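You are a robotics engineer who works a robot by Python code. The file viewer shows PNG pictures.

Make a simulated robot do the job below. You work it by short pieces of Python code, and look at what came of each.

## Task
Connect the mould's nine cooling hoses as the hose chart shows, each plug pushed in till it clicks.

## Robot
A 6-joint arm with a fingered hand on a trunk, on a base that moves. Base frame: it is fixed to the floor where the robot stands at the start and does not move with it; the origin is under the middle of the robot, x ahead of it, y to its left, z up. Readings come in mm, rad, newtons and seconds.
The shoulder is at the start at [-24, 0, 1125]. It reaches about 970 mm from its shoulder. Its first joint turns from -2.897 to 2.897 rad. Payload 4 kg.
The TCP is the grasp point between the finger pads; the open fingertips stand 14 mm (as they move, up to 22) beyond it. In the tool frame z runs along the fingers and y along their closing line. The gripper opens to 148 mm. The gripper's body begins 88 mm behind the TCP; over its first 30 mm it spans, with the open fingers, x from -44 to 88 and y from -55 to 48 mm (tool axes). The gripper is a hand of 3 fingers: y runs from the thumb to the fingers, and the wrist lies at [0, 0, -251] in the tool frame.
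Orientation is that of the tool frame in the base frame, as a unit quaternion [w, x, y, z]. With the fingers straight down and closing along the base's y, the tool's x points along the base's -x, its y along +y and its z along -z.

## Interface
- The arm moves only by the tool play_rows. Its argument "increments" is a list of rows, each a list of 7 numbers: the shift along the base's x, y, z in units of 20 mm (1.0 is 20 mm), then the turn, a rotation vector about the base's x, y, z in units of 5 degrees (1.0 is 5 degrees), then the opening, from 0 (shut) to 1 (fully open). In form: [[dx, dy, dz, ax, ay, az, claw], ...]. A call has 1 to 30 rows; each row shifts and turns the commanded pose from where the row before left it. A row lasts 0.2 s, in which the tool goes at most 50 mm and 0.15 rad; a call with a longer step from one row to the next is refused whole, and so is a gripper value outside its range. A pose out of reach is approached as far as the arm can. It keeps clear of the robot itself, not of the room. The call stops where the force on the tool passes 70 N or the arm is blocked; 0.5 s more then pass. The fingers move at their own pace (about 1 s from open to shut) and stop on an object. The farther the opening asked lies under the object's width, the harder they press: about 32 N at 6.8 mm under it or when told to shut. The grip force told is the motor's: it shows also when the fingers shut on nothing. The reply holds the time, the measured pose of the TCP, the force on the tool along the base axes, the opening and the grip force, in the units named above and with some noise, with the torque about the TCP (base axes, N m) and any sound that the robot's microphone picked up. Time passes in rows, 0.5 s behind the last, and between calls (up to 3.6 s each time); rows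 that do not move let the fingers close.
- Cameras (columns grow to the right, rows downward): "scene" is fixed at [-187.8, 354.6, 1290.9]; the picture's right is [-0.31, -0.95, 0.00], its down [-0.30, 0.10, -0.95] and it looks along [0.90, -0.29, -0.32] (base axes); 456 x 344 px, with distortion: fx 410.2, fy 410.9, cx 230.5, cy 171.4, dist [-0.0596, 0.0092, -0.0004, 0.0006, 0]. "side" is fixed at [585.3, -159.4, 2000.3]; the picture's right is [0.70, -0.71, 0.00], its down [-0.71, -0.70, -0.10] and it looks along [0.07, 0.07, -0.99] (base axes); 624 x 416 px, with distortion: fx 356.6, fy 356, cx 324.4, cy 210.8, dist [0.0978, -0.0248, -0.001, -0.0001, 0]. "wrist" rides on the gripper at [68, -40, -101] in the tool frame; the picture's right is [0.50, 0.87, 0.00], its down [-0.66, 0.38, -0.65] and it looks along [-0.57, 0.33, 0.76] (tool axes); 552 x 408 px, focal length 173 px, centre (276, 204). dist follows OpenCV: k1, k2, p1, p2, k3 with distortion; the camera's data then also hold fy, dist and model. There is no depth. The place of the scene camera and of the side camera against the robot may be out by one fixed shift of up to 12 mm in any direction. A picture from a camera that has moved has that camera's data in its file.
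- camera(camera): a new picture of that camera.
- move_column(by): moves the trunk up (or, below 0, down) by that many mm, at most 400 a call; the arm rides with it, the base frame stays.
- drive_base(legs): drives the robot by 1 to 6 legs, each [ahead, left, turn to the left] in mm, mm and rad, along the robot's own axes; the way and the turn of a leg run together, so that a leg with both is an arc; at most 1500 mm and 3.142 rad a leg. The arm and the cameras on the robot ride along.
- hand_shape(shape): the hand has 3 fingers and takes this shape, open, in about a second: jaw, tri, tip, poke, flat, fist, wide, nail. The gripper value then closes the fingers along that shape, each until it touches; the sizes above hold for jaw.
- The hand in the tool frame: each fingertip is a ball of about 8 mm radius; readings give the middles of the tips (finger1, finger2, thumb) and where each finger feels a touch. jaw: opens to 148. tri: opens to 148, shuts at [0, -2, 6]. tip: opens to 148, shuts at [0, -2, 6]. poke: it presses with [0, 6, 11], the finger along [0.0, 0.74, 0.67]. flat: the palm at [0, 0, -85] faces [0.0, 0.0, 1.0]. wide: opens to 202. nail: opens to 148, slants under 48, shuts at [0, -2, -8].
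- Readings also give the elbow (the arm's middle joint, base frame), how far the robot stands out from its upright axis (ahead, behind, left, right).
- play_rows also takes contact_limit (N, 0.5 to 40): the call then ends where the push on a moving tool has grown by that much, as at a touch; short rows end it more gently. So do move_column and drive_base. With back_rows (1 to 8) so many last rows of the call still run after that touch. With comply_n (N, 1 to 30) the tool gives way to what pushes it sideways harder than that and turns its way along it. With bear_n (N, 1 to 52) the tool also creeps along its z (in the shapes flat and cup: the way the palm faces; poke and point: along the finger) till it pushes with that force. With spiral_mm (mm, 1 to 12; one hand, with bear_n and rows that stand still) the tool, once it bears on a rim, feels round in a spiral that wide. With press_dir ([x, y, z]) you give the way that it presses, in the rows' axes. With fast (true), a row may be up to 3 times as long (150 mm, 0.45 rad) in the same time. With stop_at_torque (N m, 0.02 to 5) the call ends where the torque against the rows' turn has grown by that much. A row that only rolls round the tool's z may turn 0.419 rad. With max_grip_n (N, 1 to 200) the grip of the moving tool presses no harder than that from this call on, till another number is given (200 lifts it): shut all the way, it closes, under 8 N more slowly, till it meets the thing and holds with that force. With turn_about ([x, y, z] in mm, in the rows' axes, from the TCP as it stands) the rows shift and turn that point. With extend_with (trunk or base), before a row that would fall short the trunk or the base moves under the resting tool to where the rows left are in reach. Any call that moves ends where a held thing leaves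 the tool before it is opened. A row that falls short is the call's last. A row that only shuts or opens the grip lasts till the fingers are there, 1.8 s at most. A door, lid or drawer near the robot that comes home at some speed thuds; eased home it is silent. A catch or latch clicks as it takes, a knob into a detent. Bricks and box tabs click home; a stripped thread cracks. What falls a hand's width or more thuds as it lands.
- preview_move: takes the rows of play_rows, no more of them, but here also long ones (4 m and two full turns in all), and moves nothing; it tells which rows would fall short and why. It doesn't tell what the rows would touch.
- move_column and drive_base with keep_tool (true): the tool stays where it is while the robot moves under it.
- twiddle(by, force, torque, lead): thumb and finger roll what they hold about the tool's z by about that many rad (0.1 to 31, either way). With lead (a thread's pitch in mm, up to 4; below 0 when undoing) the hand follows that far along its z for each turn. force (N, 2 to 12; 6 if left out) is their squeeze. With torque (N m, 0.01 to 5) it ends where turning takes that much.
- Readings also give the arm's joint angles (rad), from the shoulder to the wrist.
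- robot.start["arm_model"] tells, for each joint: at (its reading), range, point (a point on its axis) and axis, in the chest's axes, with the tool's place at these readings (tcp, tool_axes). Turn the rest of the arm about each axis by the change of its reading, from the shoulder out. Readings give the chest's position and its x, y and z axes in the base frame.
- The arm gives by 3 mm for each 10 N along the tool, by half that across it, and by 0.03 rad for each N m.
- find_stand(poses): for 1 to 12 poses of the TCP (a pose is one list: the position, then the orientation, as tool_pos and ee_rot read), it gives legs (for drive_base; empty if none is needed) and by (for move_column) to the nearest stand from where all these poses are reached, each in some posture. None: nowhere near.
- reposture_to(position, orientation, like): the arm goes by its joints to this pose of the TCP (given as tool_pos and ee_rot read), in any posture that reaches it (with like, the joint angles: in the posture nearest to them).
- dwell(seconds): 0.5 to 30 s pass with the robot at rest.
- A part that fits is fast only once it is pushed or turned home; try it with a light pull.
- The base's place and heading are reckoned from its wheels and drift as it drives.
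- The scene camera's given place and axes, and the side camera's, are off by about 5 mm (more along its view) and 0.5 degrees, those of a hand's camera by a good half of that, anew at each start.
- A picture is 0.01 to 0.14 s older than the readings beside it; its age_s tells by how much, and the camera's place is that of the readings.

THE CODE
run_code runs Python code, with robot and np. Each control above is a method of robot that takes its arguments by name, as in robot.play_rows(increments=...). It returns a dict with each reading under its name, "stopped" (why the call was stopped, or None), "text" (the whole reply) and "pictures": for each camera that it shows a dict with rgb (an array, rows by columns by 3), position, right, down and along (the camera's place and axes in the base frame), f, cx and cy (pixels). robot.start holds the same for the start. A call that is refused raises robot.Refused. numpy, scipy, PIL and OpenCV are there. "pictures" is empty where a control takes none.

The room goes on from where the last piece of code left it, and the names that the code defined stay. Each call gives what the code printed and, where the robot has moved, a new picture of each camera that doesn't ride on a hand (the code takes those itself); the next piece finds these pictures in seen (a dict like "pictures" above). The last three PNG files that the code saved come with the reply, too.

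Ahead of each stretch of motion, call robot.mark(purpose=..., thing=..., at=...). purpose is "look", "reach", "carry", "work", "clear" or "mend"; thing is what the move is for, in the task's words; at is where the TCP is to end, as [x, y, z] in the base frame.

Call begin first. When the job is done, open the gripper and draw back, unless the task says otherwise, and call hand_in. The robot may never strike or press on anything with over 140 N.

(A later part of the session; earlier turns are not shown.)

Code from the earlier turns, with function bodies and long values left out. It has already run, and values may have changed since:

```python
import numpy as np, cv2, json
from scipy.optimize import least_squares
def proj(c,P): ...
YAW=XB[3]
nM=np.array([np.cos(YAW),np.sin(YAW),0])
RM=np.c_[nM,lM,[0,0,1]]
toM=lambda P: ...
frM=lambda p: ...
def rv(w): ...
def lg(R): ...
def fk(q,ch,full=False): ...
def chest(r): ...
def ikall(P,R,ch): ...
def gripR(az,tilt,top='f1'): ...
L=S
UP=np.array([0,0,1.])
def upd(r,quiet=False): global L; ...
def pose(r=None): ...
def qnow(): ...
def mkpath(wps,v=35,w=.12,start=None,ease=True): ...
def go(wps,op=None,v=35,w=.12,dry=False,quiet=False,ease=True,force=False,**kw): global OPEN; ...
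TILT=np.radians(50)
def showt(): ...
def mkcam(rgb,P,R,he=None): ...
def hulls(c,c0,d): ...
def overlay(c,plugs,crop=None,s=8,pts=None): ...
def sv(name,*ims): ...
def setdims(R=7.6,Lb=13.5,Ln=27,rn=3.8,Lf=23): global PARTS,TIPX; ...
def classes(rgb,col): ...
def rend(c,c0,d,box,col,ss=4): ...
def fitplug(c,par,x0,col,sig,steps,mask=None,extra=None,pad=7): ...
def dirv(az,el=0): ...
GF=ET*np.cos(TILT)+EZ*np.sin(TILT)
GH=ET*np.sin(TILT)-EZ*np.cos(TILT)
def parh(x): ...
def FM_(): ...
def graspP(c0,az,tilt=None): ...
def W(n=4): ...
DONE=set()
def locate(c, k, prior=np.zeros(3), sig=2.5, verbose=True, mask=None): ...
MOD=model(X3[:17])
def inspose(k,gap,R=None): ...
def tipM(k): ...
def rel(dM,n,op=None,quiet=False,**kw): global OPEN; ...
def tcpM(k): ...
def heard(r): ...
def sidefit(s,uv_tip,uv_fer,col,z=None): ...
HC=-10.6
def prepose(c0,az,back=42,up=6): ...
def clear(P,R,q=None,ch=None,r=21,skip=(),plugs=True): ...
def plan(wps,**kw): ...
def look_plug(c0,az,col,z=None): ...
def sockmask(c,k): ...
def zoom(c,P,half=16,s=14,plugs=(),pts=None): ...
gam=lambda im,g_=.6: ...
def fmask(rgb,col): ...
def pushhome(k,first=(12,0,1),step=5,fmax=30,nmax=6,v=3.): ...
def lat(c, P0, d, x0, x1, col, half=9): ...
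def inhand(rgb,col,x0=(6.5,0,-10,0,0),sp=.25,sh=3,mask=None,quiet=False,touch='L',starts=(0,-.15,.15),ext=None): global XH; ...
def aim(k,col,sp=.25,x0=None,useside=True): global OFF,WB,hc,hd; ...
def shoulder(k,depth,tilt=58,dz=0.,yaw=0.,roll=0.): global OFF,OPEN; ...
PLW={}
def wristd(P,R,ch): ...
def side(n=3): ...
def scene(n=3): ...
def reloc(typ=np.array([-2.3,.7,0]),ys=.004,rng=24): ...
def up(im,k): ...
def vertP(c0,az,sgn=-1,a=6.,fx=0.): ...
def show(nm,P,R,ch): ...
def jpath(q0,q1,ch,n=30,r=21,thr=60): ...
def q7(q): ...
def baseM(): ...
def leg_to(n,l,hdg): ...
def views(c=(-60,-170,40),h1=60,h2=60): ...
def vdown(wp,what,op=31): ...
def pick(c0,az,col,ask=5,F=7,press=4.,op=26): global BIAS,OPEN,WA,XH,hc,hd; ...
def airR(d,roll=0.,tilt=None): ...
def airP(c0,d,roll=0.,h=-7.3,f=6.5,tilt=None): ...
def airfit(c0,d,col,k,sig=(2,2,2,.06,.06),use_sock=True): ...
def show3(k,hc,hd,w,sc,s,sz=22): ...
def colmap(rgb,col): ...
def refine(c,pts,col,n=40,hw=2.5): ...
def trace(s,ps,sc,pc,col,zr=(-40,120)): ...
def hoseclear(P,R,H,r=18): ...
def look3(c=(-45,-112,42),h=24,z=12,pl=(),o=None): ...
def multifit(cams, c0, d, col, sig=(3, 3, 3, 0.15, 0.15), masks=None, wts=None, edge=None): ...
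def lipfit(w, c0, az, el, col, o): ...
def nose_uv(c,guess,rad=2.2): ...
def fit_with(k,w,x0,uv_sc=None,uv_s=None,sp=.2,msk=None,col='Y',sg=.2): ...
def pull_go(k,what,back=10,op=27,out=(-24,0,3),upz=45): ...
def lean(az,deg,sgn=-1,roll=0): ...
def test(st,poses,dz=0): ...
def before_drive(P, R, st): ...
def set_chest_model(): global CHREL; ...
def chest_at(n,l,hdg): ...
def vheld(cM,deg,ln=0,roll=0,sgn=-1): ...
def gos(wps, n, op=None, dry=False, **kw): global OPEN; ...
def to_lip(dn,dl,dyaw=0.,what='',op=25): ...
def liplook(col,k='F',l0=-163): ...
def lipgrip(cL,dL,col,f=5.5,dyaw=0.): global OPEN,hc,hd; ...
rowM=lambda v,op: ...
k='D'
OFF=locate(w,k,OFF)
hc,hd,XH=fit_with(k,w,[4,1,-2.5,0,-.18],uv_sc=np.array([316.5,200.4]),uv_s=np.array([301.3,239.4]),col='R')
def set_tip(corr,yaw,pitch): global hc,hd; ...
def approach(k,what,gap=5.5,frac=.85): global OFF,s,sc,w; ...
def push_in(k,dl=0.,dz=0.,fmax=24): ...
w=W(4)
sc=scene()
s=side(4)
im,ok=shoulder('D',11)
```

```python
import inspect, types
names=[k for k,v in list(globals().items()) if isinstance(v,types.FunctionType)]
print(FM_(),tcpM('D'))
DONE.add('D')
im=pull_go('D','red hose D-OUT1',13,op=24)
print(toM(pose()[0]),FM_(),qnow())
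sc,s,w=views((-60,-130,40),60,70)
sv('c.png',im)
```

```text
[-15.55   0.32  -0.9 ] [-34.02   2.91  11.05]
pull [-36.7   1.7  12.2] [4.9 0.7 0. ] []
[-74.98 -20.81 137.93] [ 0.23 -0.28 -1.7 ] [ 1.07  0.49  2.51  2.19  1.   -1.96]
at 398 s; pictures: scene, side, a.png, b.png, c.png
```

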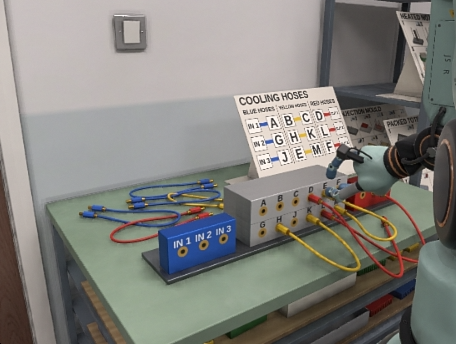

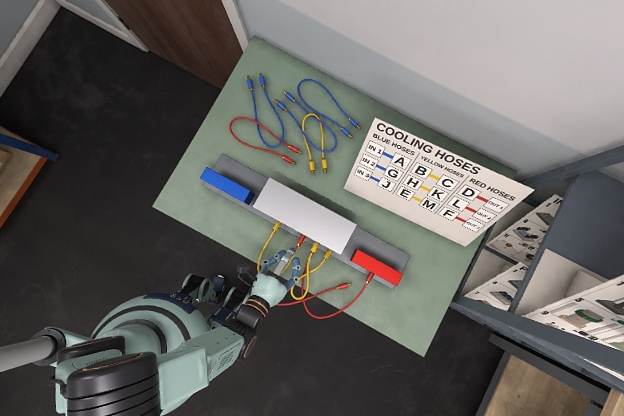

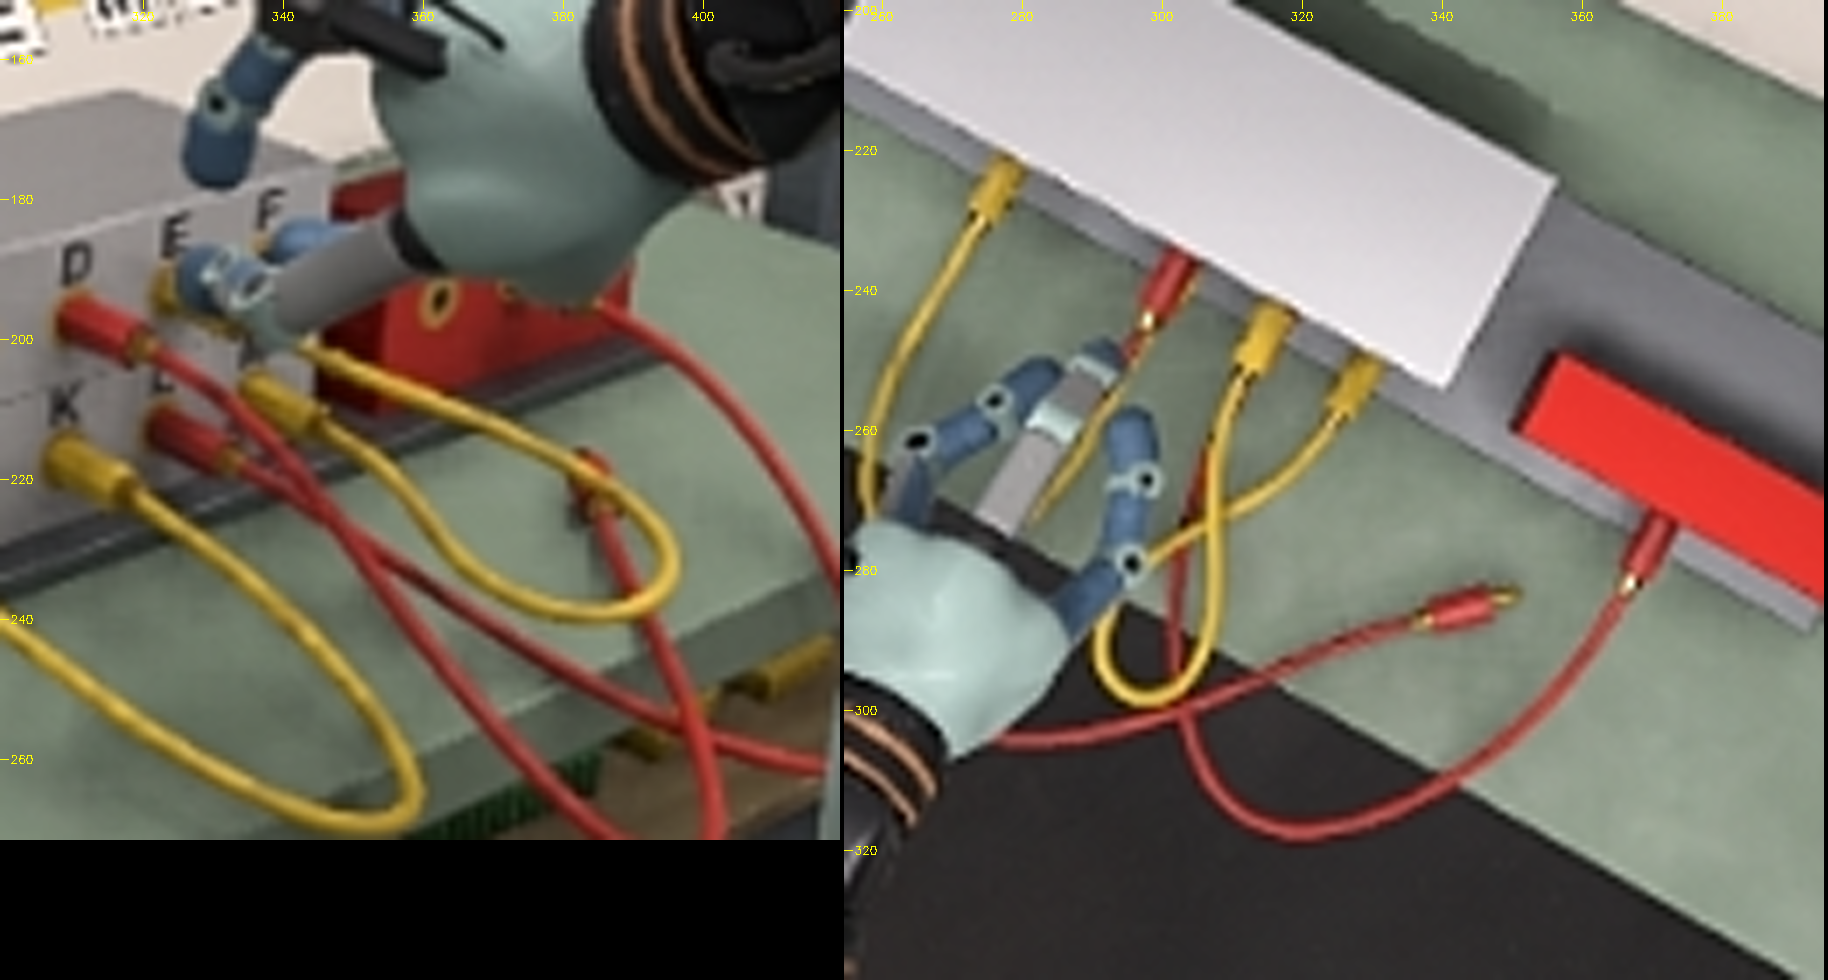

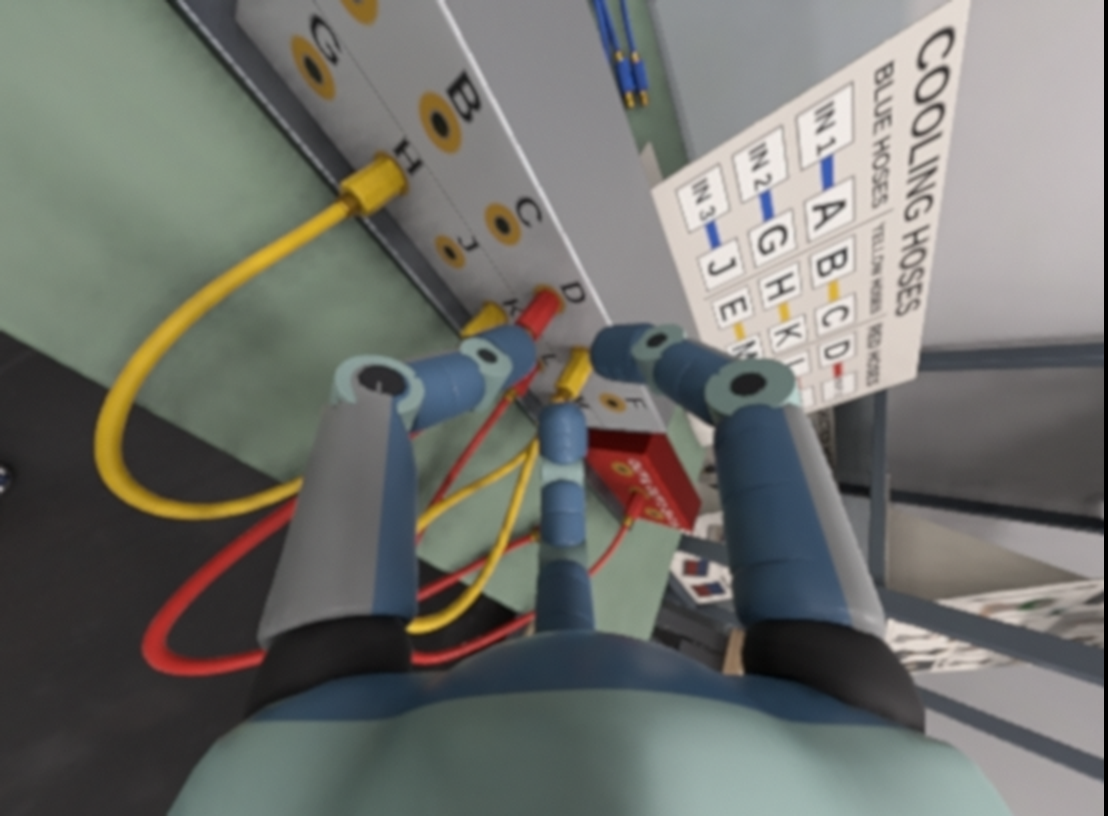

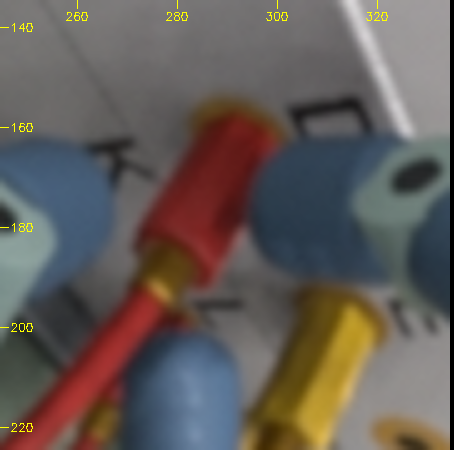

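```python
s=side(6);c0,az=sidefit(s,(351,283.5),(337,287.5),'R')
sv('a.png',gam(zoom(s,c0,22,16,plugs=[(c0,dirv(az))]),.8))
PLW['cur']=(c0,az)
ch=chest(L)
for nm,(P,R) in dict(pre=prepose(c0,az),g=graspP(c0,az)).items(): show(nm,P,R,ch);print({k:(round(v[0],1),v[1]) for k,v in clear(P,R,r=18).items() if v[0]<30})
R=gripR(YAW,TILT);P=MOD['OUT1']-25*nM-R@(GF*5.5+GH*HC);show('ins',P,R,ch)
P=frM([-19,-163,15])-R@(GF*5.5+GH*HC);show('lip',P,R,ch)
print(baseM(),OFF@RM)
```

```text
side fit M [ -80.51 -201.35    7.6 ] dir -46.2 err 0.08
pre d 351 [([0.98, 0.71, 2.34, 3.09, 0.82, -2.01], np.float64(-0.23)), ([0.98, 0.71, 2.34, -0.05, -0.82, 1.13], np.float64(0.22))]
{}
g d 392 [([0.98, 0.82, 2.21, 3.1, 0.81, -2.01], np.float64(-0.23)), ([0.98, 0.82, 2.21, -0.05, -0.81, 1.13], np.float64(0.36))]
{'table': (np.float64(-0.3), 11)}
ins d 498 [([1.2, 0.85, 1.84, 1.73, 0.78, -1.51], np.float64(0.73)), ([1.2, 0.85, 1.84, -1.41, -0.78, 1.63], np.float64(0.73))]
lip d 468 [([1.14, 0.88, 1.95, 1.93, 0.79, -1.71], np.float64(0.62)), ([1.13, 0.88, 1.95, -1.21, -0.79, 1.43], np.float64(0.62))]
[-461.42  213.56   10.24] [-2.45 -0.18 -0.16]
at 398 s; pictures: a.png
```

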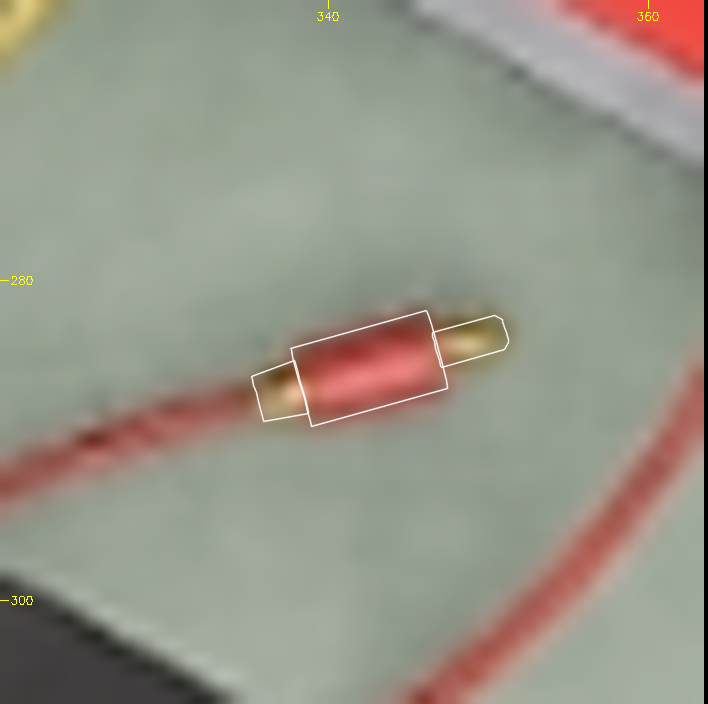

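```python
print([l for l in L['text'].split('\n') if l.startswith(('trunk','stands','chest'))])
Ri=gripR(YAW,TILT);Pi=MOD['OUT1']-25*nM-Ri@(GF*5.5+GH*HC)
rb=PLW['Rb1']
ps=[pose(),prepose(c0,az),graspP(c0,az),(Pi,Ri),vertP(rb[0],rb[1],-1)]
for st in [(-390,250,12),(-390,290,12),(-390,330,12),(-400,360,10),(-420,380,10),(-390,330,0)]:
    test(st,ps)
```

```text
['trunk travel left (down, up): [-315.0, 2.0]', 'stands out: [368.0, 260.0, 350.0, 349.0]', 'chest position: [24.2, -2.2, 1170.3]', 'chest axes: [[0.8928, 0.4448, -0.0712], [-0.446, 0.8951, 0.0], [0.0638, 0.0317, 0.9975]]']
(-390, 250, 12) 0 [(291, 0.04), (339, 0.01), (379, -0.01), (500, 0.74), (605, 1.14)]
(-390, 290, 12) 0 [(328, 0.15), (373, 0.1), (412, 0.07), (537, 0.88), (613, 1.12)]
(-390, 330, 12) 0 [(365, 0.27), (408, 0.19), (446, 0.16), (574, 1.04), (623, 1.1)]
(-400, 360, 10) 0 [(397, 0.37), (439, 0.24), (476, 0.22), (606, 1.01), (642, 1.05)]
(-420, 380, 10) 0 [(422, 0.46), (465, 0.25), (502, 0.24), (631, 0.95), (668, 0.97)]
(-390, 330, 0) 0 [(367, 0.27), (410, 0.19), (448, 0.16), (576, 1.05), (624, 1.1)]
at 398 s; pictures: none, as the robot has not moved
```

```python
cs=toM(sc['position']);print(cs, toM(s['position']))
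for st in [baseM()[:2],(-390,290),(-390,320),(-420,380),(-440,380)]:
    o=[]
    for k in ['D','F','OUT1','OUT3','J','A']:
        t=toM(MOD[k]);u=(t-cs)[:2];u/=np.linalg.norm(u);d=np.array(st)-cs[:2];a=d@u;o.append((k,round(u[0]*d[1]-u[1]*d[0]),round(cs[2]+(t[2]-cs[2])*a/np.linalg.norm((t-cs)[:2]))))
    print(st,o)
```

```text
[-602.76  609.82  427.19] [  -3.8   -96.78 1141.26]
[-461.42  213.56] [('D', -171, 276), ('F', -145, 283), ('OUT1', -121, 277), ('OUT3', -101, 285), ('J', -185, 250), ('A', -216, 268)]
(-390, 290) [('D', -67, 278), ('F', -41, 288), ('OUT1', -18, 284), ('OUT3', 1, 294), ('J', -81, 251), ('A', -112, 265)]
(-390, 320) [('D', -46, 287), ('F', -22, 296), ('OUT1', 0, 293), ('OUT3', 18, 302), ('J', -59, 261), ('A', -89, 274)]
(-420, 380) [('D', -26, 312), ('F', -7, 320), ('OUT1', 11, 318), ('OUT3', 26, 326), ('J', -37, 291), ('A', -61, 301)]
(-440, 380) [('D', -41, 317), ('F', -22, 325), ('OUT1', -5, 322), ('OUT3', 9, 329), ('J', -51, 298), ('A', -74, 307)]
at 398 s; pictures: none, as the robot has not moved
```

```python
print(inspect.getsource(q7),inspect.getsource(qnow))
ch=chest(L);q0=qnow()
for upz in (60,100,140):
    P1,R1=prepose(c0,az,back=42,up=upz)
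    q1=[q for q in ikall(P1,R1,ch) if q[4]<0][0]
    print(upz,q1.round(2),round(wristd(P1,R1,ch)))
    jpath(q0,q1,ch)
    print(np.array([toM(fk(q0+(q1-q0)*t,ch)[0]) for t in np.linspace(0,1,9)]).round(0).tolist())
# Rb work from this stand
print(toM(rb[0]),np.degrees(rb[1]-YAW))
show('Rb1',*vertP(rb[0],rb[1],-1),ch)
```

```text
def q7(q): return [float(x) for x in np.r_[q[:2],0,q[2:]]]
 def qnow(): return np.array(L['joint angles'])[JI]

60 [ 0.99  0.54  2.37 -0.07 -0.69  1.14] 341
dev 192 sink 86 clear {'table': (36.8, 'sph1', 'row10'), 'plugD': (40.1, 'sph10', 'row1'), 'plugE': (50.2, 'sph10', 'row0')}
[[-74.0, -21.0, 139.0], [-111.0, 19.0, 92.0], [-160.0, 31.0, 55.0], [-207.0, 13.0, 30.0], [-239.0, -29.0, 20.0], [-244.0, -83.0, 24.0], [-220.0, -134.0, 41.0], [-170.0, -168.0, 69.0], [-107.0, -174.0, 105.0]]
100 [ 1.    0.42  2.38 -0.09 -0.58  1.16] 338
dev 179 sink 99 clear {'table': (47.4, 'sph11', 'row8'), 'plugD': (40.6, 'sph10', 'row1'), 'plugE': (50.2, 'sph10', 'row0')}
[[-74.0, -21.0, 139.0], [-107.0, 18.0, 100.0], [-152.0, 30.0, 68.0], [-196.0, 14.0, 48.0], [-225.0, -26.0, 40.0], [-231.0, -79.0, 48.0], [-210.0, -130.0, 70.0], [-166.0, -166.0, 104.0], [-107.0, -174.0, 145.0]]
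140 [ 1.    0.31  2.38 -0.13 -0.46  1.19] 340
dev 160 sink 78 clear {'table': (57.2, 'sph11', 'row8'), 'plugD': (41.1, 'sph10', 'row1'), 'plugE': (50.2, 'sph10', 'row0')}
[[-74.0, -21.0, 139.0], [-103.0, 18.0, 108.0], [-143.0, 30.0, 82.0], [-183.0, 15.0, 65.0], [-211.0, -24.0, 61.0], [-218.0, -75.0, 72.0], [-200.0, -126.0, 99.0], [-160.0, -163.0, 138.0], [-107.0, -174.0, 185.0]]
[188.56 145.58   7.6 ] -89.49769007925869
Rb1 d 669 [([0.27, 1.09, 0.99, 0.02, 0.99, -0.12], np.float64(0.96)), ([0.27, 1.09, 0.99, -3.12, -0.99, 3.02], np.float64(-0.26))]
at 398 s; pictures: none, as the robot has not moved
```

```python
sc=scene(5);s=side(5)
HY=trace(s,[(313,252),(309,262),(307,274),(307,286),(304,296),(298,299),(293,296),(291,290),(293,283),(299,277),(308,272),(318,267),(324,259)],sc,[(343,201),(360,209),(378,216),(390,223),(395,231),(392,237),(383,239),(372,236),(362,228),(356,219),(347,212)],'Y')
print(HY.round(0).tolist())
for nm,(P,R) in dict(pre=prepose(c0,az),g=graspP(c0,az)).items(): print(nm,hoseclear(P,R,HY))
```

```text
[[-64.0, -73.0, 79.0], [-79.0, -80.0, 75.0], [-97.0, -86.0, 33.0], [-112.0, -94.0, 18.0], [-128.0, -102.0, 12.0], [-143.0, -108.0, 13.0], [-159.0, -110.0, 23.0], [-170.0, -102.0, 45.0], [-177.0, -89.0, 43.0], [-166.0, -75.0, 74.0], [-151.0, -68.0, 80.0], [-141.0, -69.0, 31.0], [-125.0, -71.0, 33.0], [-106.0, -80.0, 76.0], [-96.0, -87.0, 34.0], [-82.0, -95.0, 33.0], [-68.0, -104.0, 32.0], [-51.0, -109.0, 35.0]]
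pre (np.float64(10.9), 29, array([-150.92,  -68.06,   80.5 ]))
g (np.float64(15.5), 31, array([-166.32,  -74.56,   74.25]))
at 398 s; pictures: none, as the robot has not moved
```

```python
robot.mark(purpose='reach',thing='red hose D-OUT1, second plug',at=list(map(float,graspP(c0,az)[0])))
r=upd(robot.drive_base(legs=[leg_to(-394,300,12)],keep_tool=True),True);print(r['stopped'],baseM(),toM(pose()[0]),qnow(),FM_())
w=reloc();c0,az=PLW['cur'];OFF=RM@np.array([-2.3,.7,0]);print(baseM(),toM(pose()[0]))
ch=chest(L)
for nm,(P,R) in dict(pre=prepose(c0,az),g=graspP(c0,az)).items(): show(nm,P,R,ch)
```

```text
None [-398.48  298.51   12.13] [-74.62 -22.06 138.23] [ 1.42  0.56  2.37  1.8   1.02 -1.83] [ 0.99  0.54 -0.1 ]
['B', 'C', 'F', 'G', 'J'] shift M [-2.55 -0.04  0.24] yaw deg 0.41 res 2.0 sd yaw 0.17
[-396.22  302.12   11.72] [-74.69 -20.79 138.23]
pre d 385 [([1.3, 0.75, 2.23, 2.75, 0.76, -1.94], np.float64(0.11)), ([1.3, 0.75, 2.23, -0.39, -0.76, 1.2], np.float64(0.33))]
g d 423 [([1.27, 0.86, 2.1, 2.77, 0.75, -1.94], np.float64(0.09)), ([1.27, 0.86, 2.1, -0.37, -0.75, 1.2], np.float64(0.46))]
at 401 s; pictures: scene, side
```

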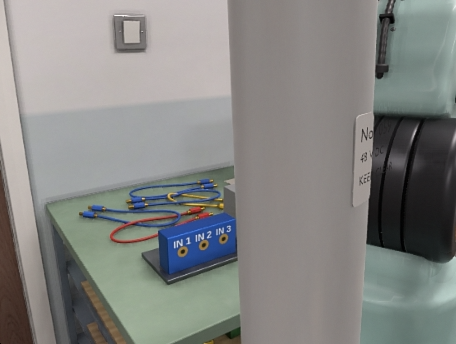

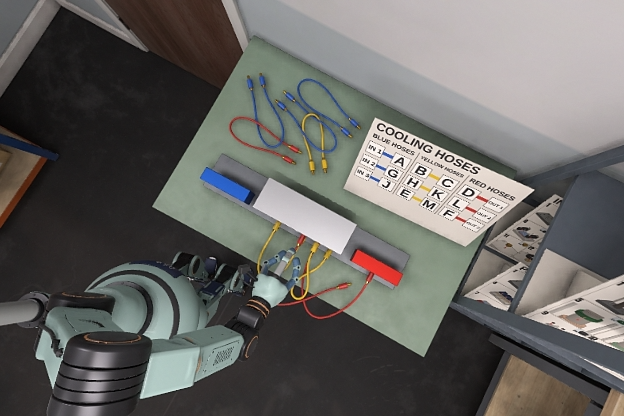

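```python
Pp,Rp=prepose(c0,az,back=42,up=8);P,R=pose()
Rm=rv(lg(Rp@R.T)*.7)@R
wp=[(frM([-96,-135,128]),Rm),(Pp+35*UP,Rp),(Pp,Rp)]
plan(wp,r=18)
Ps,Rs=mkpath(wp);print(min((hoseclear(p,r_,HY)[0],i) for i,(p,r_) in enumerate(zip(Ps,Rs))))
r=go(wp,op=26/148,quiet=True);print(r['stopped'],FM_())
c1,a1,im,w=look_plug(c0,az,'R');sv('a.png',gam(im,.75));sv('b.png',up(w['rgb'],2))
```

```text
rows 10 ikerr 0.0000 margin 0.12 maxstep 0.19 minJ6 0.69 qend [ 1.3   0.74  2.24  2.75  0.76 -1.94]
clear {}
(np.float64(12.4), 10)
None [-0.04  0.22 -0.6 ]
wrist fit M [ -80.91 -202.87    7.6 ] dir -47.0 moved [-0.4 -1.5  0. ] err 0.031 dP [-0.19 -0.62  0.91]
at 404 s; pictures: scene, side, a.png, b.png
```

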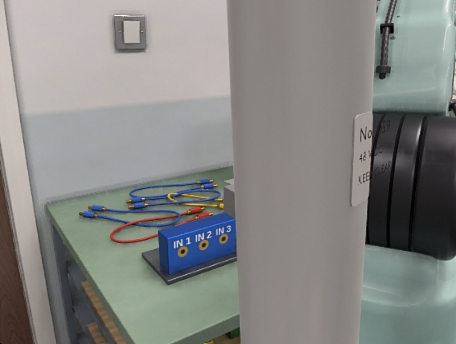

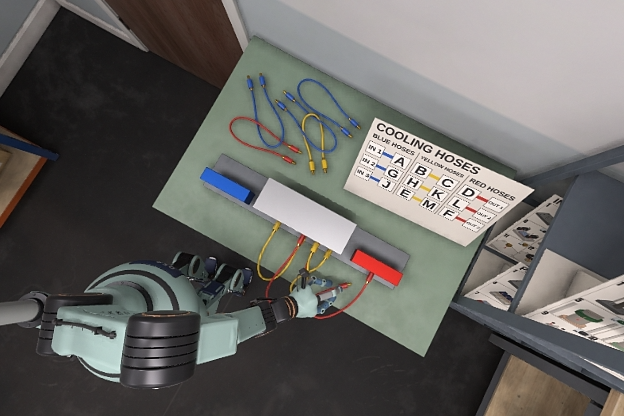

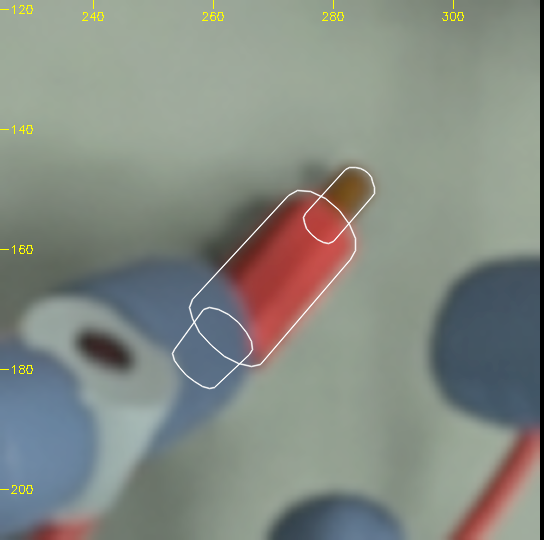

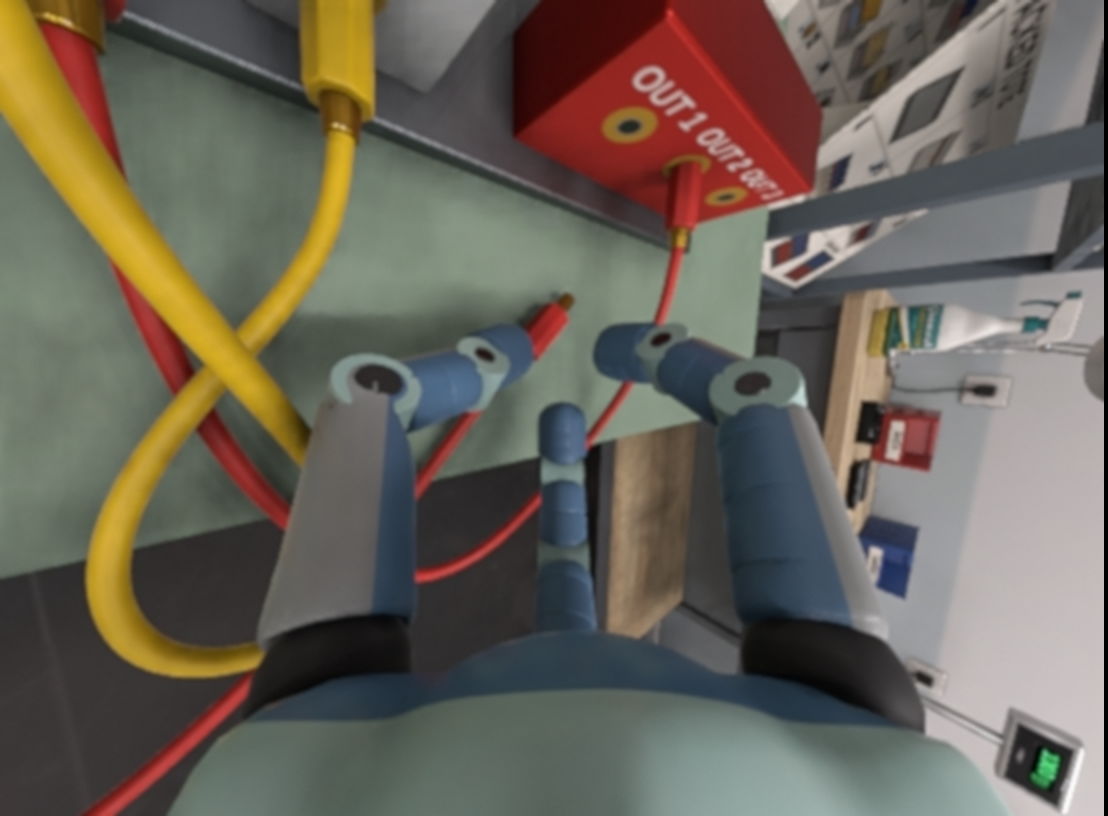

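```python
COL='R'
im=pick(c1,a1,'R');sv('a.png',im)
```

```text
STOPPED stopped in row 5: the force on the tool changed by as much as was asked; the commanded pose now lies on the row's line, as far along as the tool got
down: TCP-Pg [ 0.3 -1.2  1.4] F [-0.2 -1.1  1. ]
tips(f,s,h) [[18.1, 0.8, 12.5], [-1.6, 19.1, -11.3], [-2.4, -18.3, -11.9]] touch [None, None, [1.9, -17.1, -21.3]]
grip 6.4 18.4 [0.8 1.6 6.6] None tcp z 16.5
tips(f,s,h) [[7.6, -0.2, 5.7], [-0.3, 14.9, -7.8], [-0.8, -12.4, -9.1]] touch [[12.7, -0.3, -1.7], [-0.7, 8.9, -9.3], [0.9, -8.3, -12.8]]
in hand [ 2.15 -0.13 -9.16] yaw,pitch [-1.31 -0.21] tip [29.64 -0.76 -9.26] alts [(0.042, -0.2)] res [-1.04 -0.38]
at 408 s; pictures: scene, side, a.png
```

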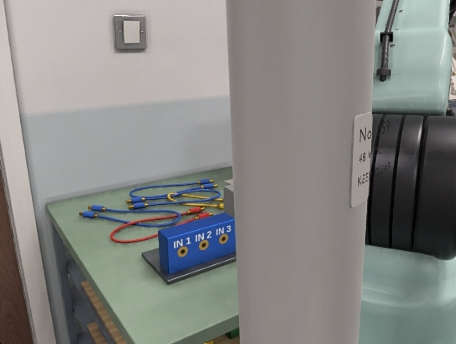

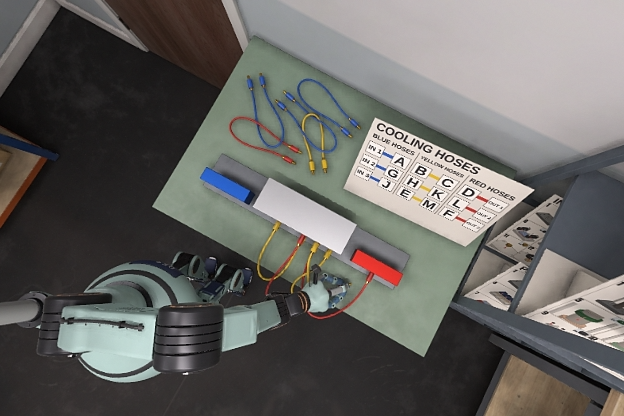

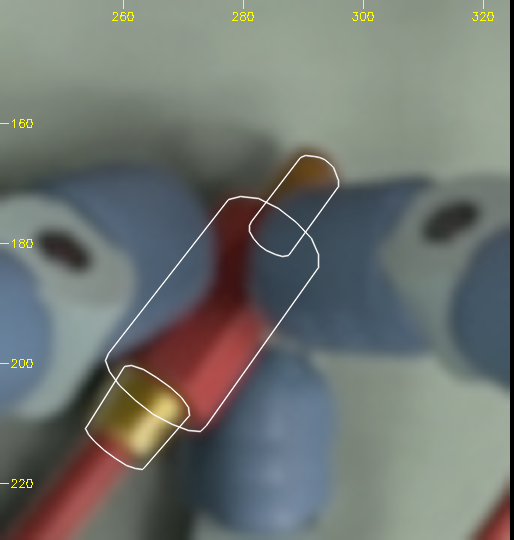

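```python
k='OUT1';what='red hose D-OUT1'
Pi,Ri=inspose(k,7);P,R=pose()
robot.mark(purpose='carry',thing=what+', plug to OUT1',at=list(map(float,Pi)))
Rm=rv(lg(Ri@R.T)*.6)@R
wp=[(P+RM@np.array([1,-1,9]),rv(lg(Ri@R.T)*.08)@R),(P+(Pi-P)*np.array([.55,.55,.7]),Rm),(Pi-5*nM,Ri),(Pi,Ri)]
plan(wp,r=15,v=8,w=.09)
r=go(wp,v=8,w=.09,quiet=True);print(r['stopped'],FM_(),r['gripper_force']);showt()
ims=aim(k,'R');sv('a.png',ims[0],ims[2])
```

```text
rows 12 ikerr 0.0000 margin 0.07 maxstep 0.15 minJ6 0.73 qend [ 1.43  0.94  1.66  1.49  0.87 -1.39]
clear {'red': (13.1, 'sph3', 'row12'), 'table': (-0.8, 'sph21', 'row0'), 'plugOUT2': (9.8, 'sph13', 'row12')}
None [1.37 0.73 0.  ] 7.1
tips(f,s,h) [[5.9, 0.5, 4.6], [-2.5, 13.8, -10.0], [-0.1, -13.6, -10.0]] touch [None, [-1.1, 7.6, -11.1], [-0.2, -7.8, -9.9]]
rings [('OUT1', [0.3, 1.1], np.float64(11.56), 22)] off M [-2.    0.06  0.77] res 0.0 dP [-1.21 -1.08  2.31]
in hand [  4.32  -0.88 -10.97] yaw,pitch [-2.61 13.48] tip [31.03 -2.09 -4.56] alts [(0.251, 13.5), (0.254, 25.2)] res [-1.65]
top view: nose offset -3.1 peak 44
in hand [  3.46  -0.38 -11.38] yaw,pitch [1.5  8.77] tip [30.62  0.33 -7.19] alts [(0.243, 8.8)] res [-1.2  -3.77]
tip [-7.75 -1.23  0.07] axis [ 0.99 -0.06  0.16]
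at 411 s; pictures: scene, side, a.png
```

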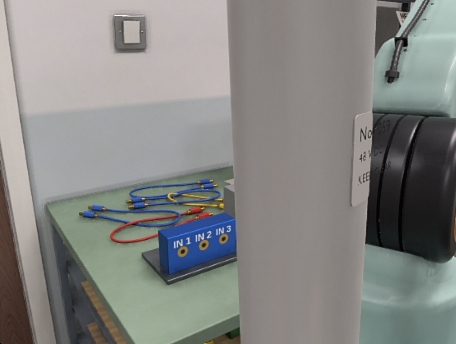

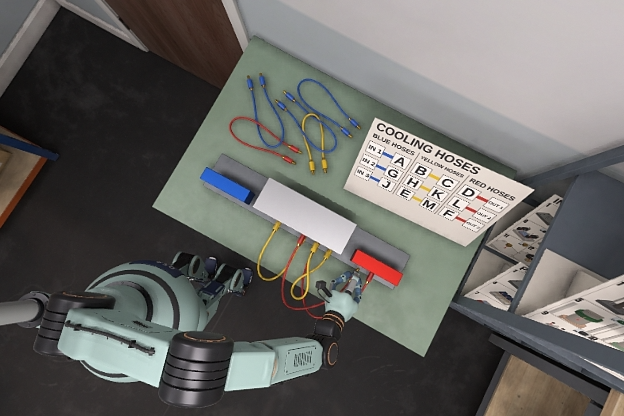

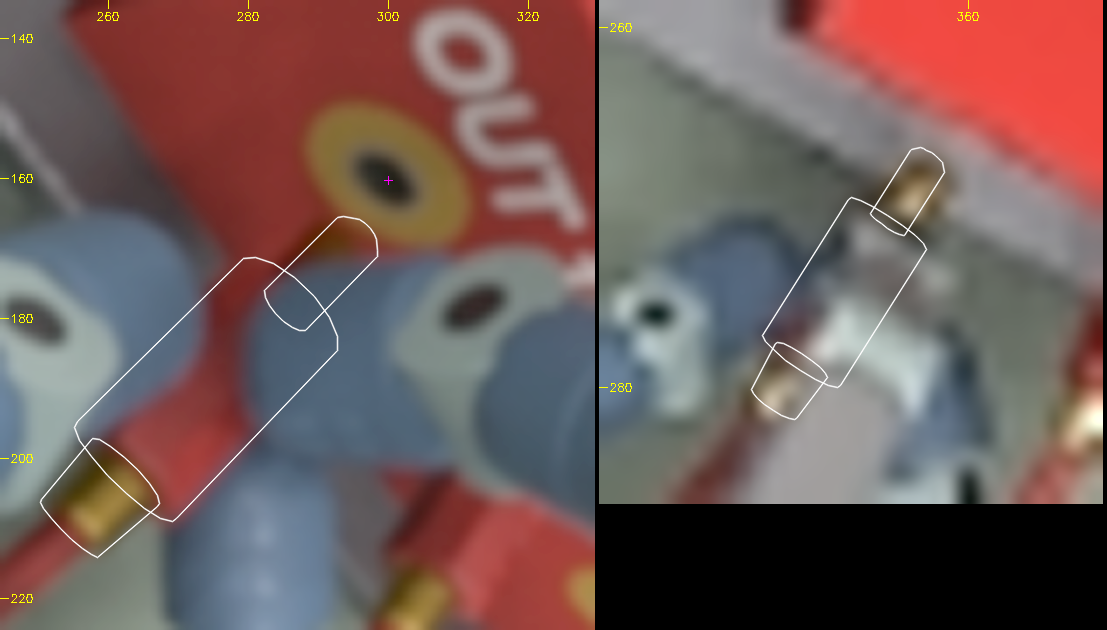

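```python
w=W(10);s=side(10)
f=w['rgb'].astype(np.float32)
g=(f[...,1]-f[...,2])/(f.sum(2)+20)
gi=np.uint8(np.clip(128+g*900,0,255));wi=dict(w);wi['rgb']=np.dstack([gi]*3)
sv('a.png',gam(overlay(w,[],(245,145,320,222),11),.55),overlay(wi,[],(245,145,320,222),11))
sv('b.png',gam(zoom(s,MOD[k]-24*nM,12,30,pts=proj(s,[MOD[k],MOD['OUT2']-33*nM])),.8))
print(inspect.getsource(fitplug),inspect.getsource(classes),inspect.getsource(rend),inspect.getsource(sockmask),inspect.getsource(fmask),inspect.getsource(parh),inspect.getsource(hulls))
```

```text
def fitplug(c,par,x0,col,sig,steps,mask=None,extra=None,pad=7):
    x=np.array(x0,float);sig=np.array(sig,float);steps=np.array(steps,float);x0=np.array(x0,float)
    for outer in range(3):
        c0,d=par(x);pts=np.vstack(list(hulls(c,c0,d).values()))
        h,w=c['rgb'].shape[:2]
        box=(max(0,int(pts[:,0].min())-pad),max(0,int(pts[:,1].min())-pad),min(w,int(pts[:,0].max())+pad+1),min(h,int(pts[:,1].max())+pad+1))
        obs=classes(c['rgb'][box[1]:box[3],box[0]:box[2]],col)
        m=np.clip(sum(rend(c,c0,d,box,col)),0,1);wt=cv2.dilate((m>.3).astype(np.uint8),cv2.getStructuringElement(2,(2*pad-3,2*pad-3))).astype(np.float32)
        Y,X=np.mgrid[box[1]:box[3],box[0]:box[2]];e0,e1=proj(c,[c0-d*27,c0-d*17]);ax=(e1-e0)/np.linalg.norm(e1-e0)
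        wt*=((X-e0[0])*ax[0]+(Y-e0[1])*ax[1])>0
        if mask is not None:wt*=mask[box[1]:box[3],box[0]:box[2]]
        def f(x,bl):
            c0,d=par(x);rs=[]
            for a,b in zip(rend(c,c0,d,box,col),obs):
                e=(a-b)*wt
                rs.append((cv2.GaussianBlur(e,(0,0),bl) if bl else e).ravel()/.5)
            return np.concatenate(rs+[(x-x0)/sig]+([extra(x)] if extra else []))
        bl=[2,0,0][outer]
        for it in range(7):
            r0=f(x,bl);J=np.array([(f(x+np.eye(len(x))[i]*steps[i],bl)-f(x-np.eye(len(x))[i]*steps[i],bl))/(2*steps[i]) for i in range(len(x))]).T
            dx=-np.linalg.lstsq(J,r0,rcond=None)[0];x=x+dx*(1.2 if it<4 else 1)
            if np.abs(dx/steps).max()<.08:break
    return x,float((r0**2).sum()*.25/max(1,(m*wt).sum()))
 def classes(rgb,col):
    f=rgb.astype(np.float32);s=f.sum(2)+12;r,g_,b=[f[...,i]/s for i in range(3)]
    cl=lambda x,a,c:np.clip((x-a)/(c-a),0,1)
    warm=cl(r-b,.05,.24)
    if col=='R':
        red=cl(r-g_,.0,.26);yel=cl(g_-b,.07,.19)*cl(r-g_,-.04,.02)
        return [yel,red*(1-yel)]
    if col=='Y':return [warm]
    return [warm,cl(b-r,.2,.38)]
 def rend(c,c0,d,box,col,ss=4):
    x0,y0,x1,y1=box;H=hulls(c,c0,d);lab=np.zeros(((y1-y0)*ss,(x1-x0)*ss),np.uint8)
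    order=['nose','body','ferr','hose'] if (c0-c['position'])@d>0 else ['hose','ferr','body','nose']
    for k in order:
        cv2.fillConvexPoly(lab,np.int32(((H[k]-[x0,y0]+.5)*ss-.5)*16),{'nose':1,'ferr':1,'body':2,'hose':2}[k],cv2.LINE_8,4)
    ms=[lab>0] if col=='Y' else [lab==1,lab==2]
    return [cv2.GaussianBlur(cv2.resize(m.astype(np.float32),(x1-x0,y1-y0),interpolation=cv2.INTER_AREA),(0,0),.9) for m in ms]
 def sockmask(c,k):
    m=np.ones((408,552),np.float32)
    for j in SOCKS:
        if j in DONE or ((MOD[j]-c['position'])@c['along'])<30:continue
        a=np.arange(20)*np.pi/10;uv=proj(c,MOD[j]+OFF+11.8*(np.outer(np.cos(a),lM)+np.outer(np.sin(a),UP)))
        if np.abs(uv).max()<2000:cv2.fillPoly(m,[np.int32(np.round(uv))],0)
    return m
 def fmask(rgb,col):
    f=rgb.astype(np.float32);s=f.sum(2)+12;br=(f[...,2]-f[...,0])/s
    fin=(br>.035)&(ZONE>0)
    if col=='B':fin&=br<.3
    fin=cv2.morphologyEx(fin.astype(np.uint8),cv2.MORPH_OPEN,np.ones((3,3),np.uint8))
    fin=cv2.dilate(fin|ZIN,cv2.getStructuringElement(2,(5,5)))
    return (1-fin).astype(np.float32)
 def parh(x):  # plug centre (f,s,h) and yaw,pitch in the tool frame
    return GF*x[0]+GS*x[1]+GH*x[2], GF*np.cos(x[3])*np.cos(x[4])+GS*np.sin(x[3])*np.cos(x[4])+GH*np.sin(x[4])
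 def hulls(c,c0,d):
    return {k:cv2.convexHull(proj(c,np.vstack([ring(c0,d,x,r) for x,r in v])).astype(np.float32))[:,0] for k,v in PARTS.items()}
at 411 s; pictures: a.png, b.png
```

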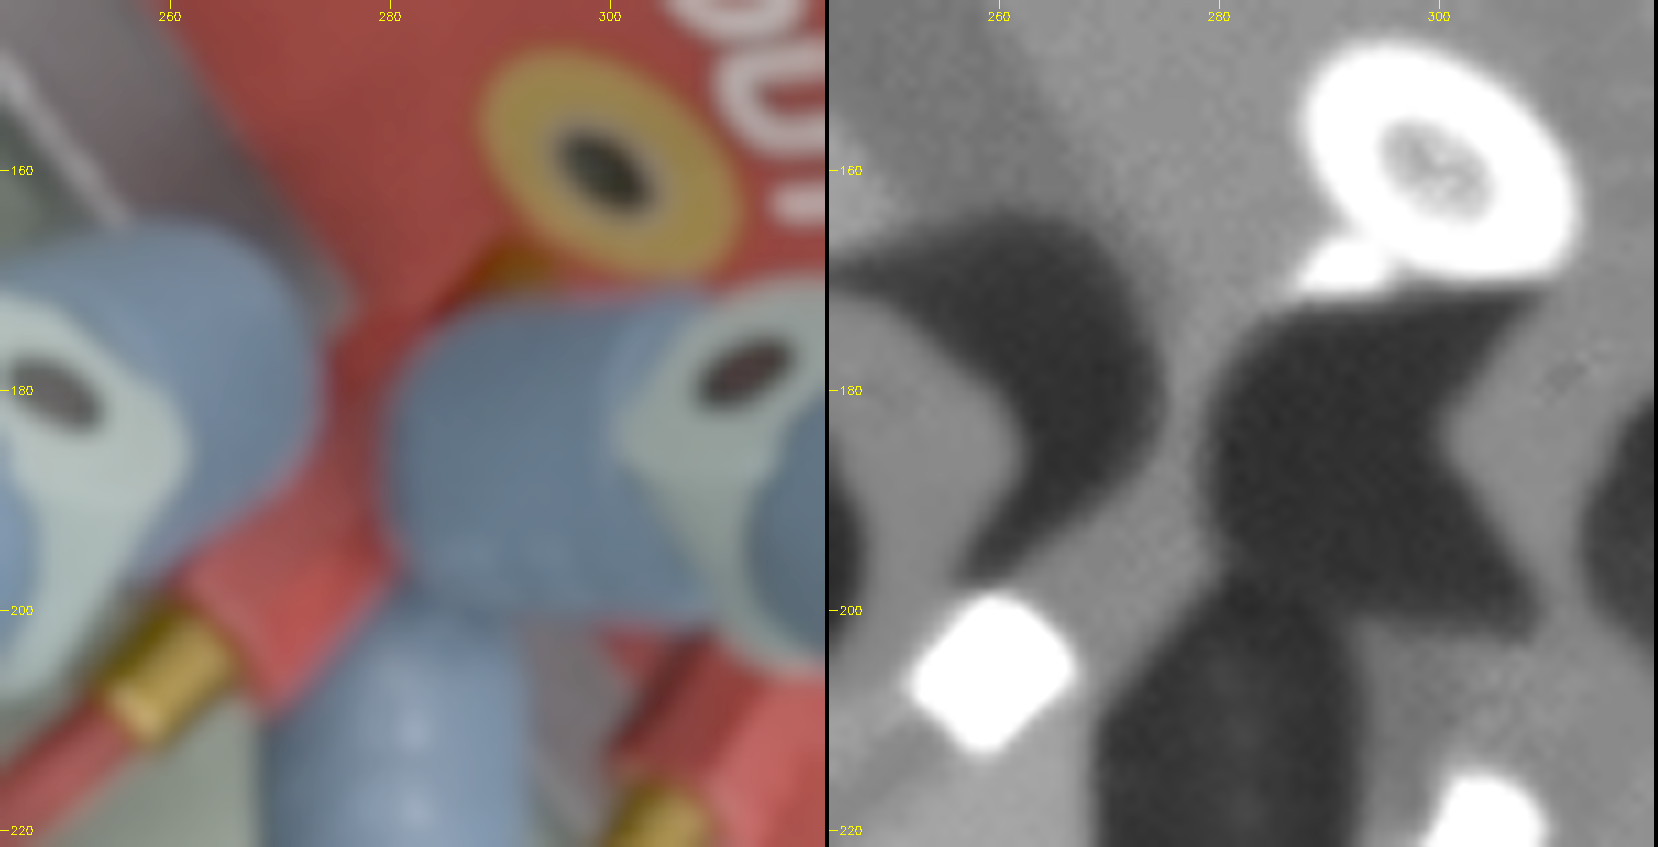

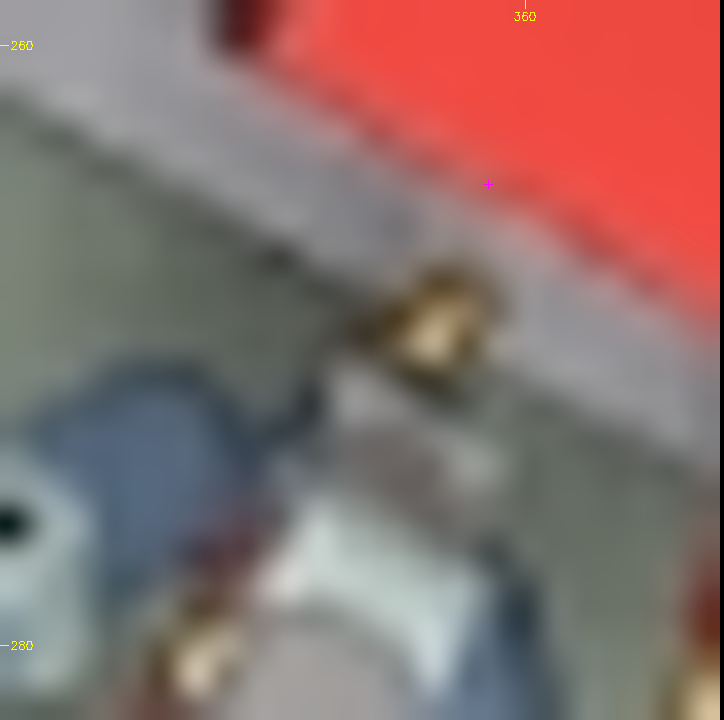

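```python
_classes,_rend=classes,rend
def classes(rgb,col):
    if col in('Rb','Bb'):return _classes(rgb,col[0])[:1]
    return _classes(rgb,col)
def rend(c,c0,d,box,col,ss=4):
    if col in('Rb','Bb'):return _rend(c,c0,d,box,col[0],ss)[:1]
    return _rend(c,c0,d,box,col,ss)
P,R=pose()
for sp,x0 in((.25,(2.5,-.2,-10,0,.1)),(.25,(2.5,-.2,-10,0,0.)),(.25,(2.5,-.2,-10,0,.25))):
    h2,d2,_=inhand(w['rgb'],'Rb',x0=x0,sp=sp,mask=sockmask(w,k),starts=(0,))
    print((P+R@(h2+TIPX*d2)-MOD[k]-OFF)@RM,(R@d2)@RM)
sv('a.png',gam(overlay(w,[(P+R@h2,R@d2)],(245,145,320,222),9),.55),gam(zoom(s,MOD[k]-24*nM,12,28,plugs=[(P+R@h2-OFF,R@d2)]),.8))
print(lat(s,P+R@h2-OFF,R@d2,18,25,'Y'),lat(s,P+R@h2-OFF,R@d2,-22,-15,'Y'),lat(s,MOD['OUT2']-13.7*nM,nM,-22,-15,'Y'))
```

```text
in hand [  4.04  -0.56 -10.31] yaw,pitch [-5.89 20.55] tip [29.66 -3.2  -0.65] alts [(0.098, 20.6)] res [0.]
[-8.62  2.32  6.6 ] [0.93 0.06 0.36]
in hand [  4.83  -0.71 -10.09] yaw,pitch [-9.52 25.18] tip [29.37 -4.82  1.61] alts [(0.094, 25.2)] res [0.8]
[-8.86  3.95  8.86] [0.9  0.12 0.43]
in hand [  4.54  -0.15 -11.35] yaw,pitch [-2.24 15.55] tip [31.01 -1.18 -3.98] alts [(0.198, 15.5)] res [0.36]
[-7.32  0.26  3.28] [0.96 0.01 0.27]
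(-2.201014093686006, 46.34721755981445) (2.619109055287152, 30.034706115722656) (0.47863269187084767, 53.13837814331055)
at 411 s; pictures: a.png
```

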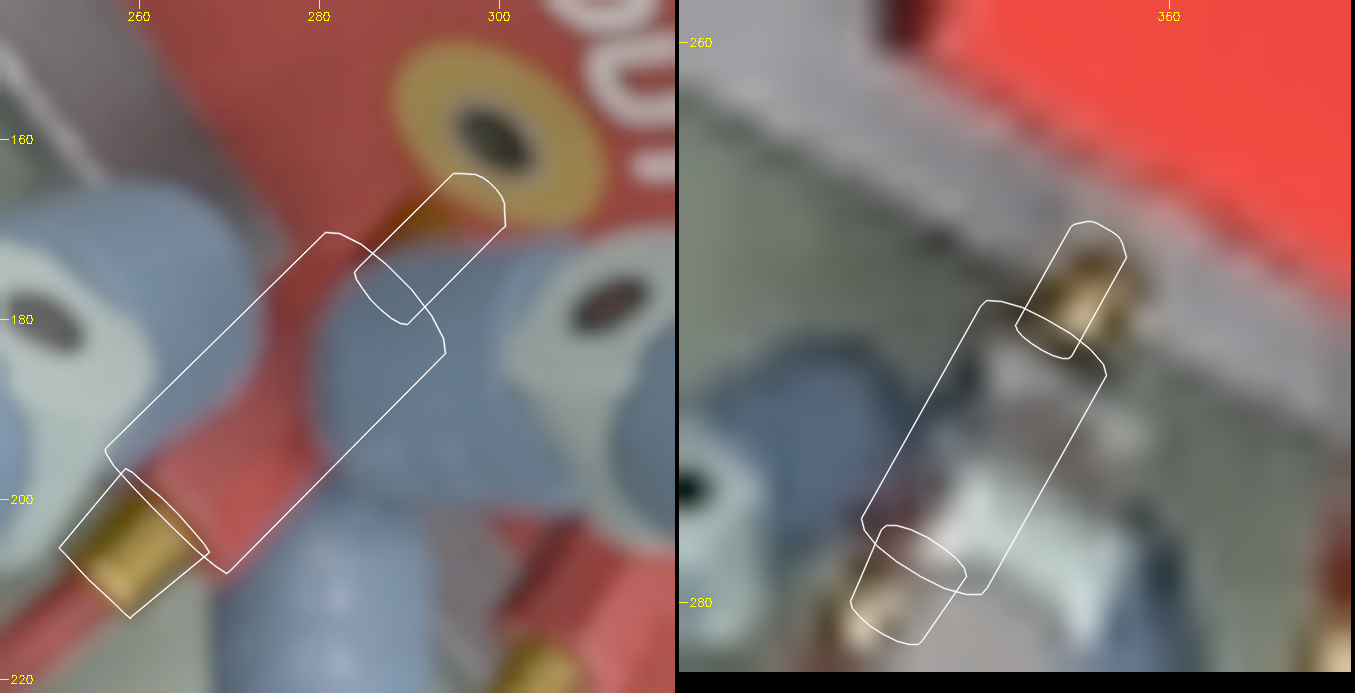

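```python
cT=mkcam(w['rgb'],np.zeros(3),np.eye(3))
xT=np.array([2.15,-.13,-9.16,np.radians(-1.31),0.]);h0,d0=parh(xT)
def blob(rgb,box):
    y=_classes(rgb[box[1]:box[3],box[0]:box[2]],'R')[0];Y,X=np.mgrid[box[1]:box[3],box[0]:box[2]];return np.array([(X*y).sum(),(Y*y).sum()])/y.sum()
fb0=blob(WA['rgb'],(250,196,275,222));fb1=blob(w['rgb'],(248,194,272,218));print(fb0,fb1)
uvF=proj(cT,[h0-18*d0])[0]+fb1-fb0;uvN=proj(cT,[h0+TIPX*d0])[0]+[.3,.5];print(uvF,uvN)
def f_(x):
    h,d=parh(x);nose=(P+R@(h+21.5*d)-OFF-MOD[k])@RM
    return np.r_[(proj(cT,[h-18*d])[0]-uvF)/.4,(proj(cT,[h+TIPX*d])[0]-uvN)/.7,(x[1]+(-.65-x[0])*x[3]+.1)/.5,(x[2]+(-.65-x[0])*x[4]+10.3)/1.,(nose[1]+2.4)/.7]
o=least_squares(f_,xT);x=o.x;h2,d2=parh(x);print(x[:3],np.degrees(x[3:]),o.fun.round(1),(P+R@(h2+TIPX*d2)-MOD[k]-OFF)@RM,(R@d2)@RM)
sv('a.png',gam(overlay(w,[(P+R@h2,R@d2)],(245,145,320,222),9),.55),gam(zoom(s,MOD[k]-24*nM,12,28,plugs=[(P+R@h2-OFF,R@d2)]),.8))
```

```text
[262.83 208.  ] [259.33 205.62]
[258.61 206.98] [293.58 168.08]
[  2.65  -0.2  -11.55] [2.71 3.34] [ 0.5  0.   0.3  1.3 -0.5 -1.4  1.3] [-8.31 -1.98 -2.7 ] [ 0.99 -0.08  0.06]
at 411 s; pictures: a.png
```

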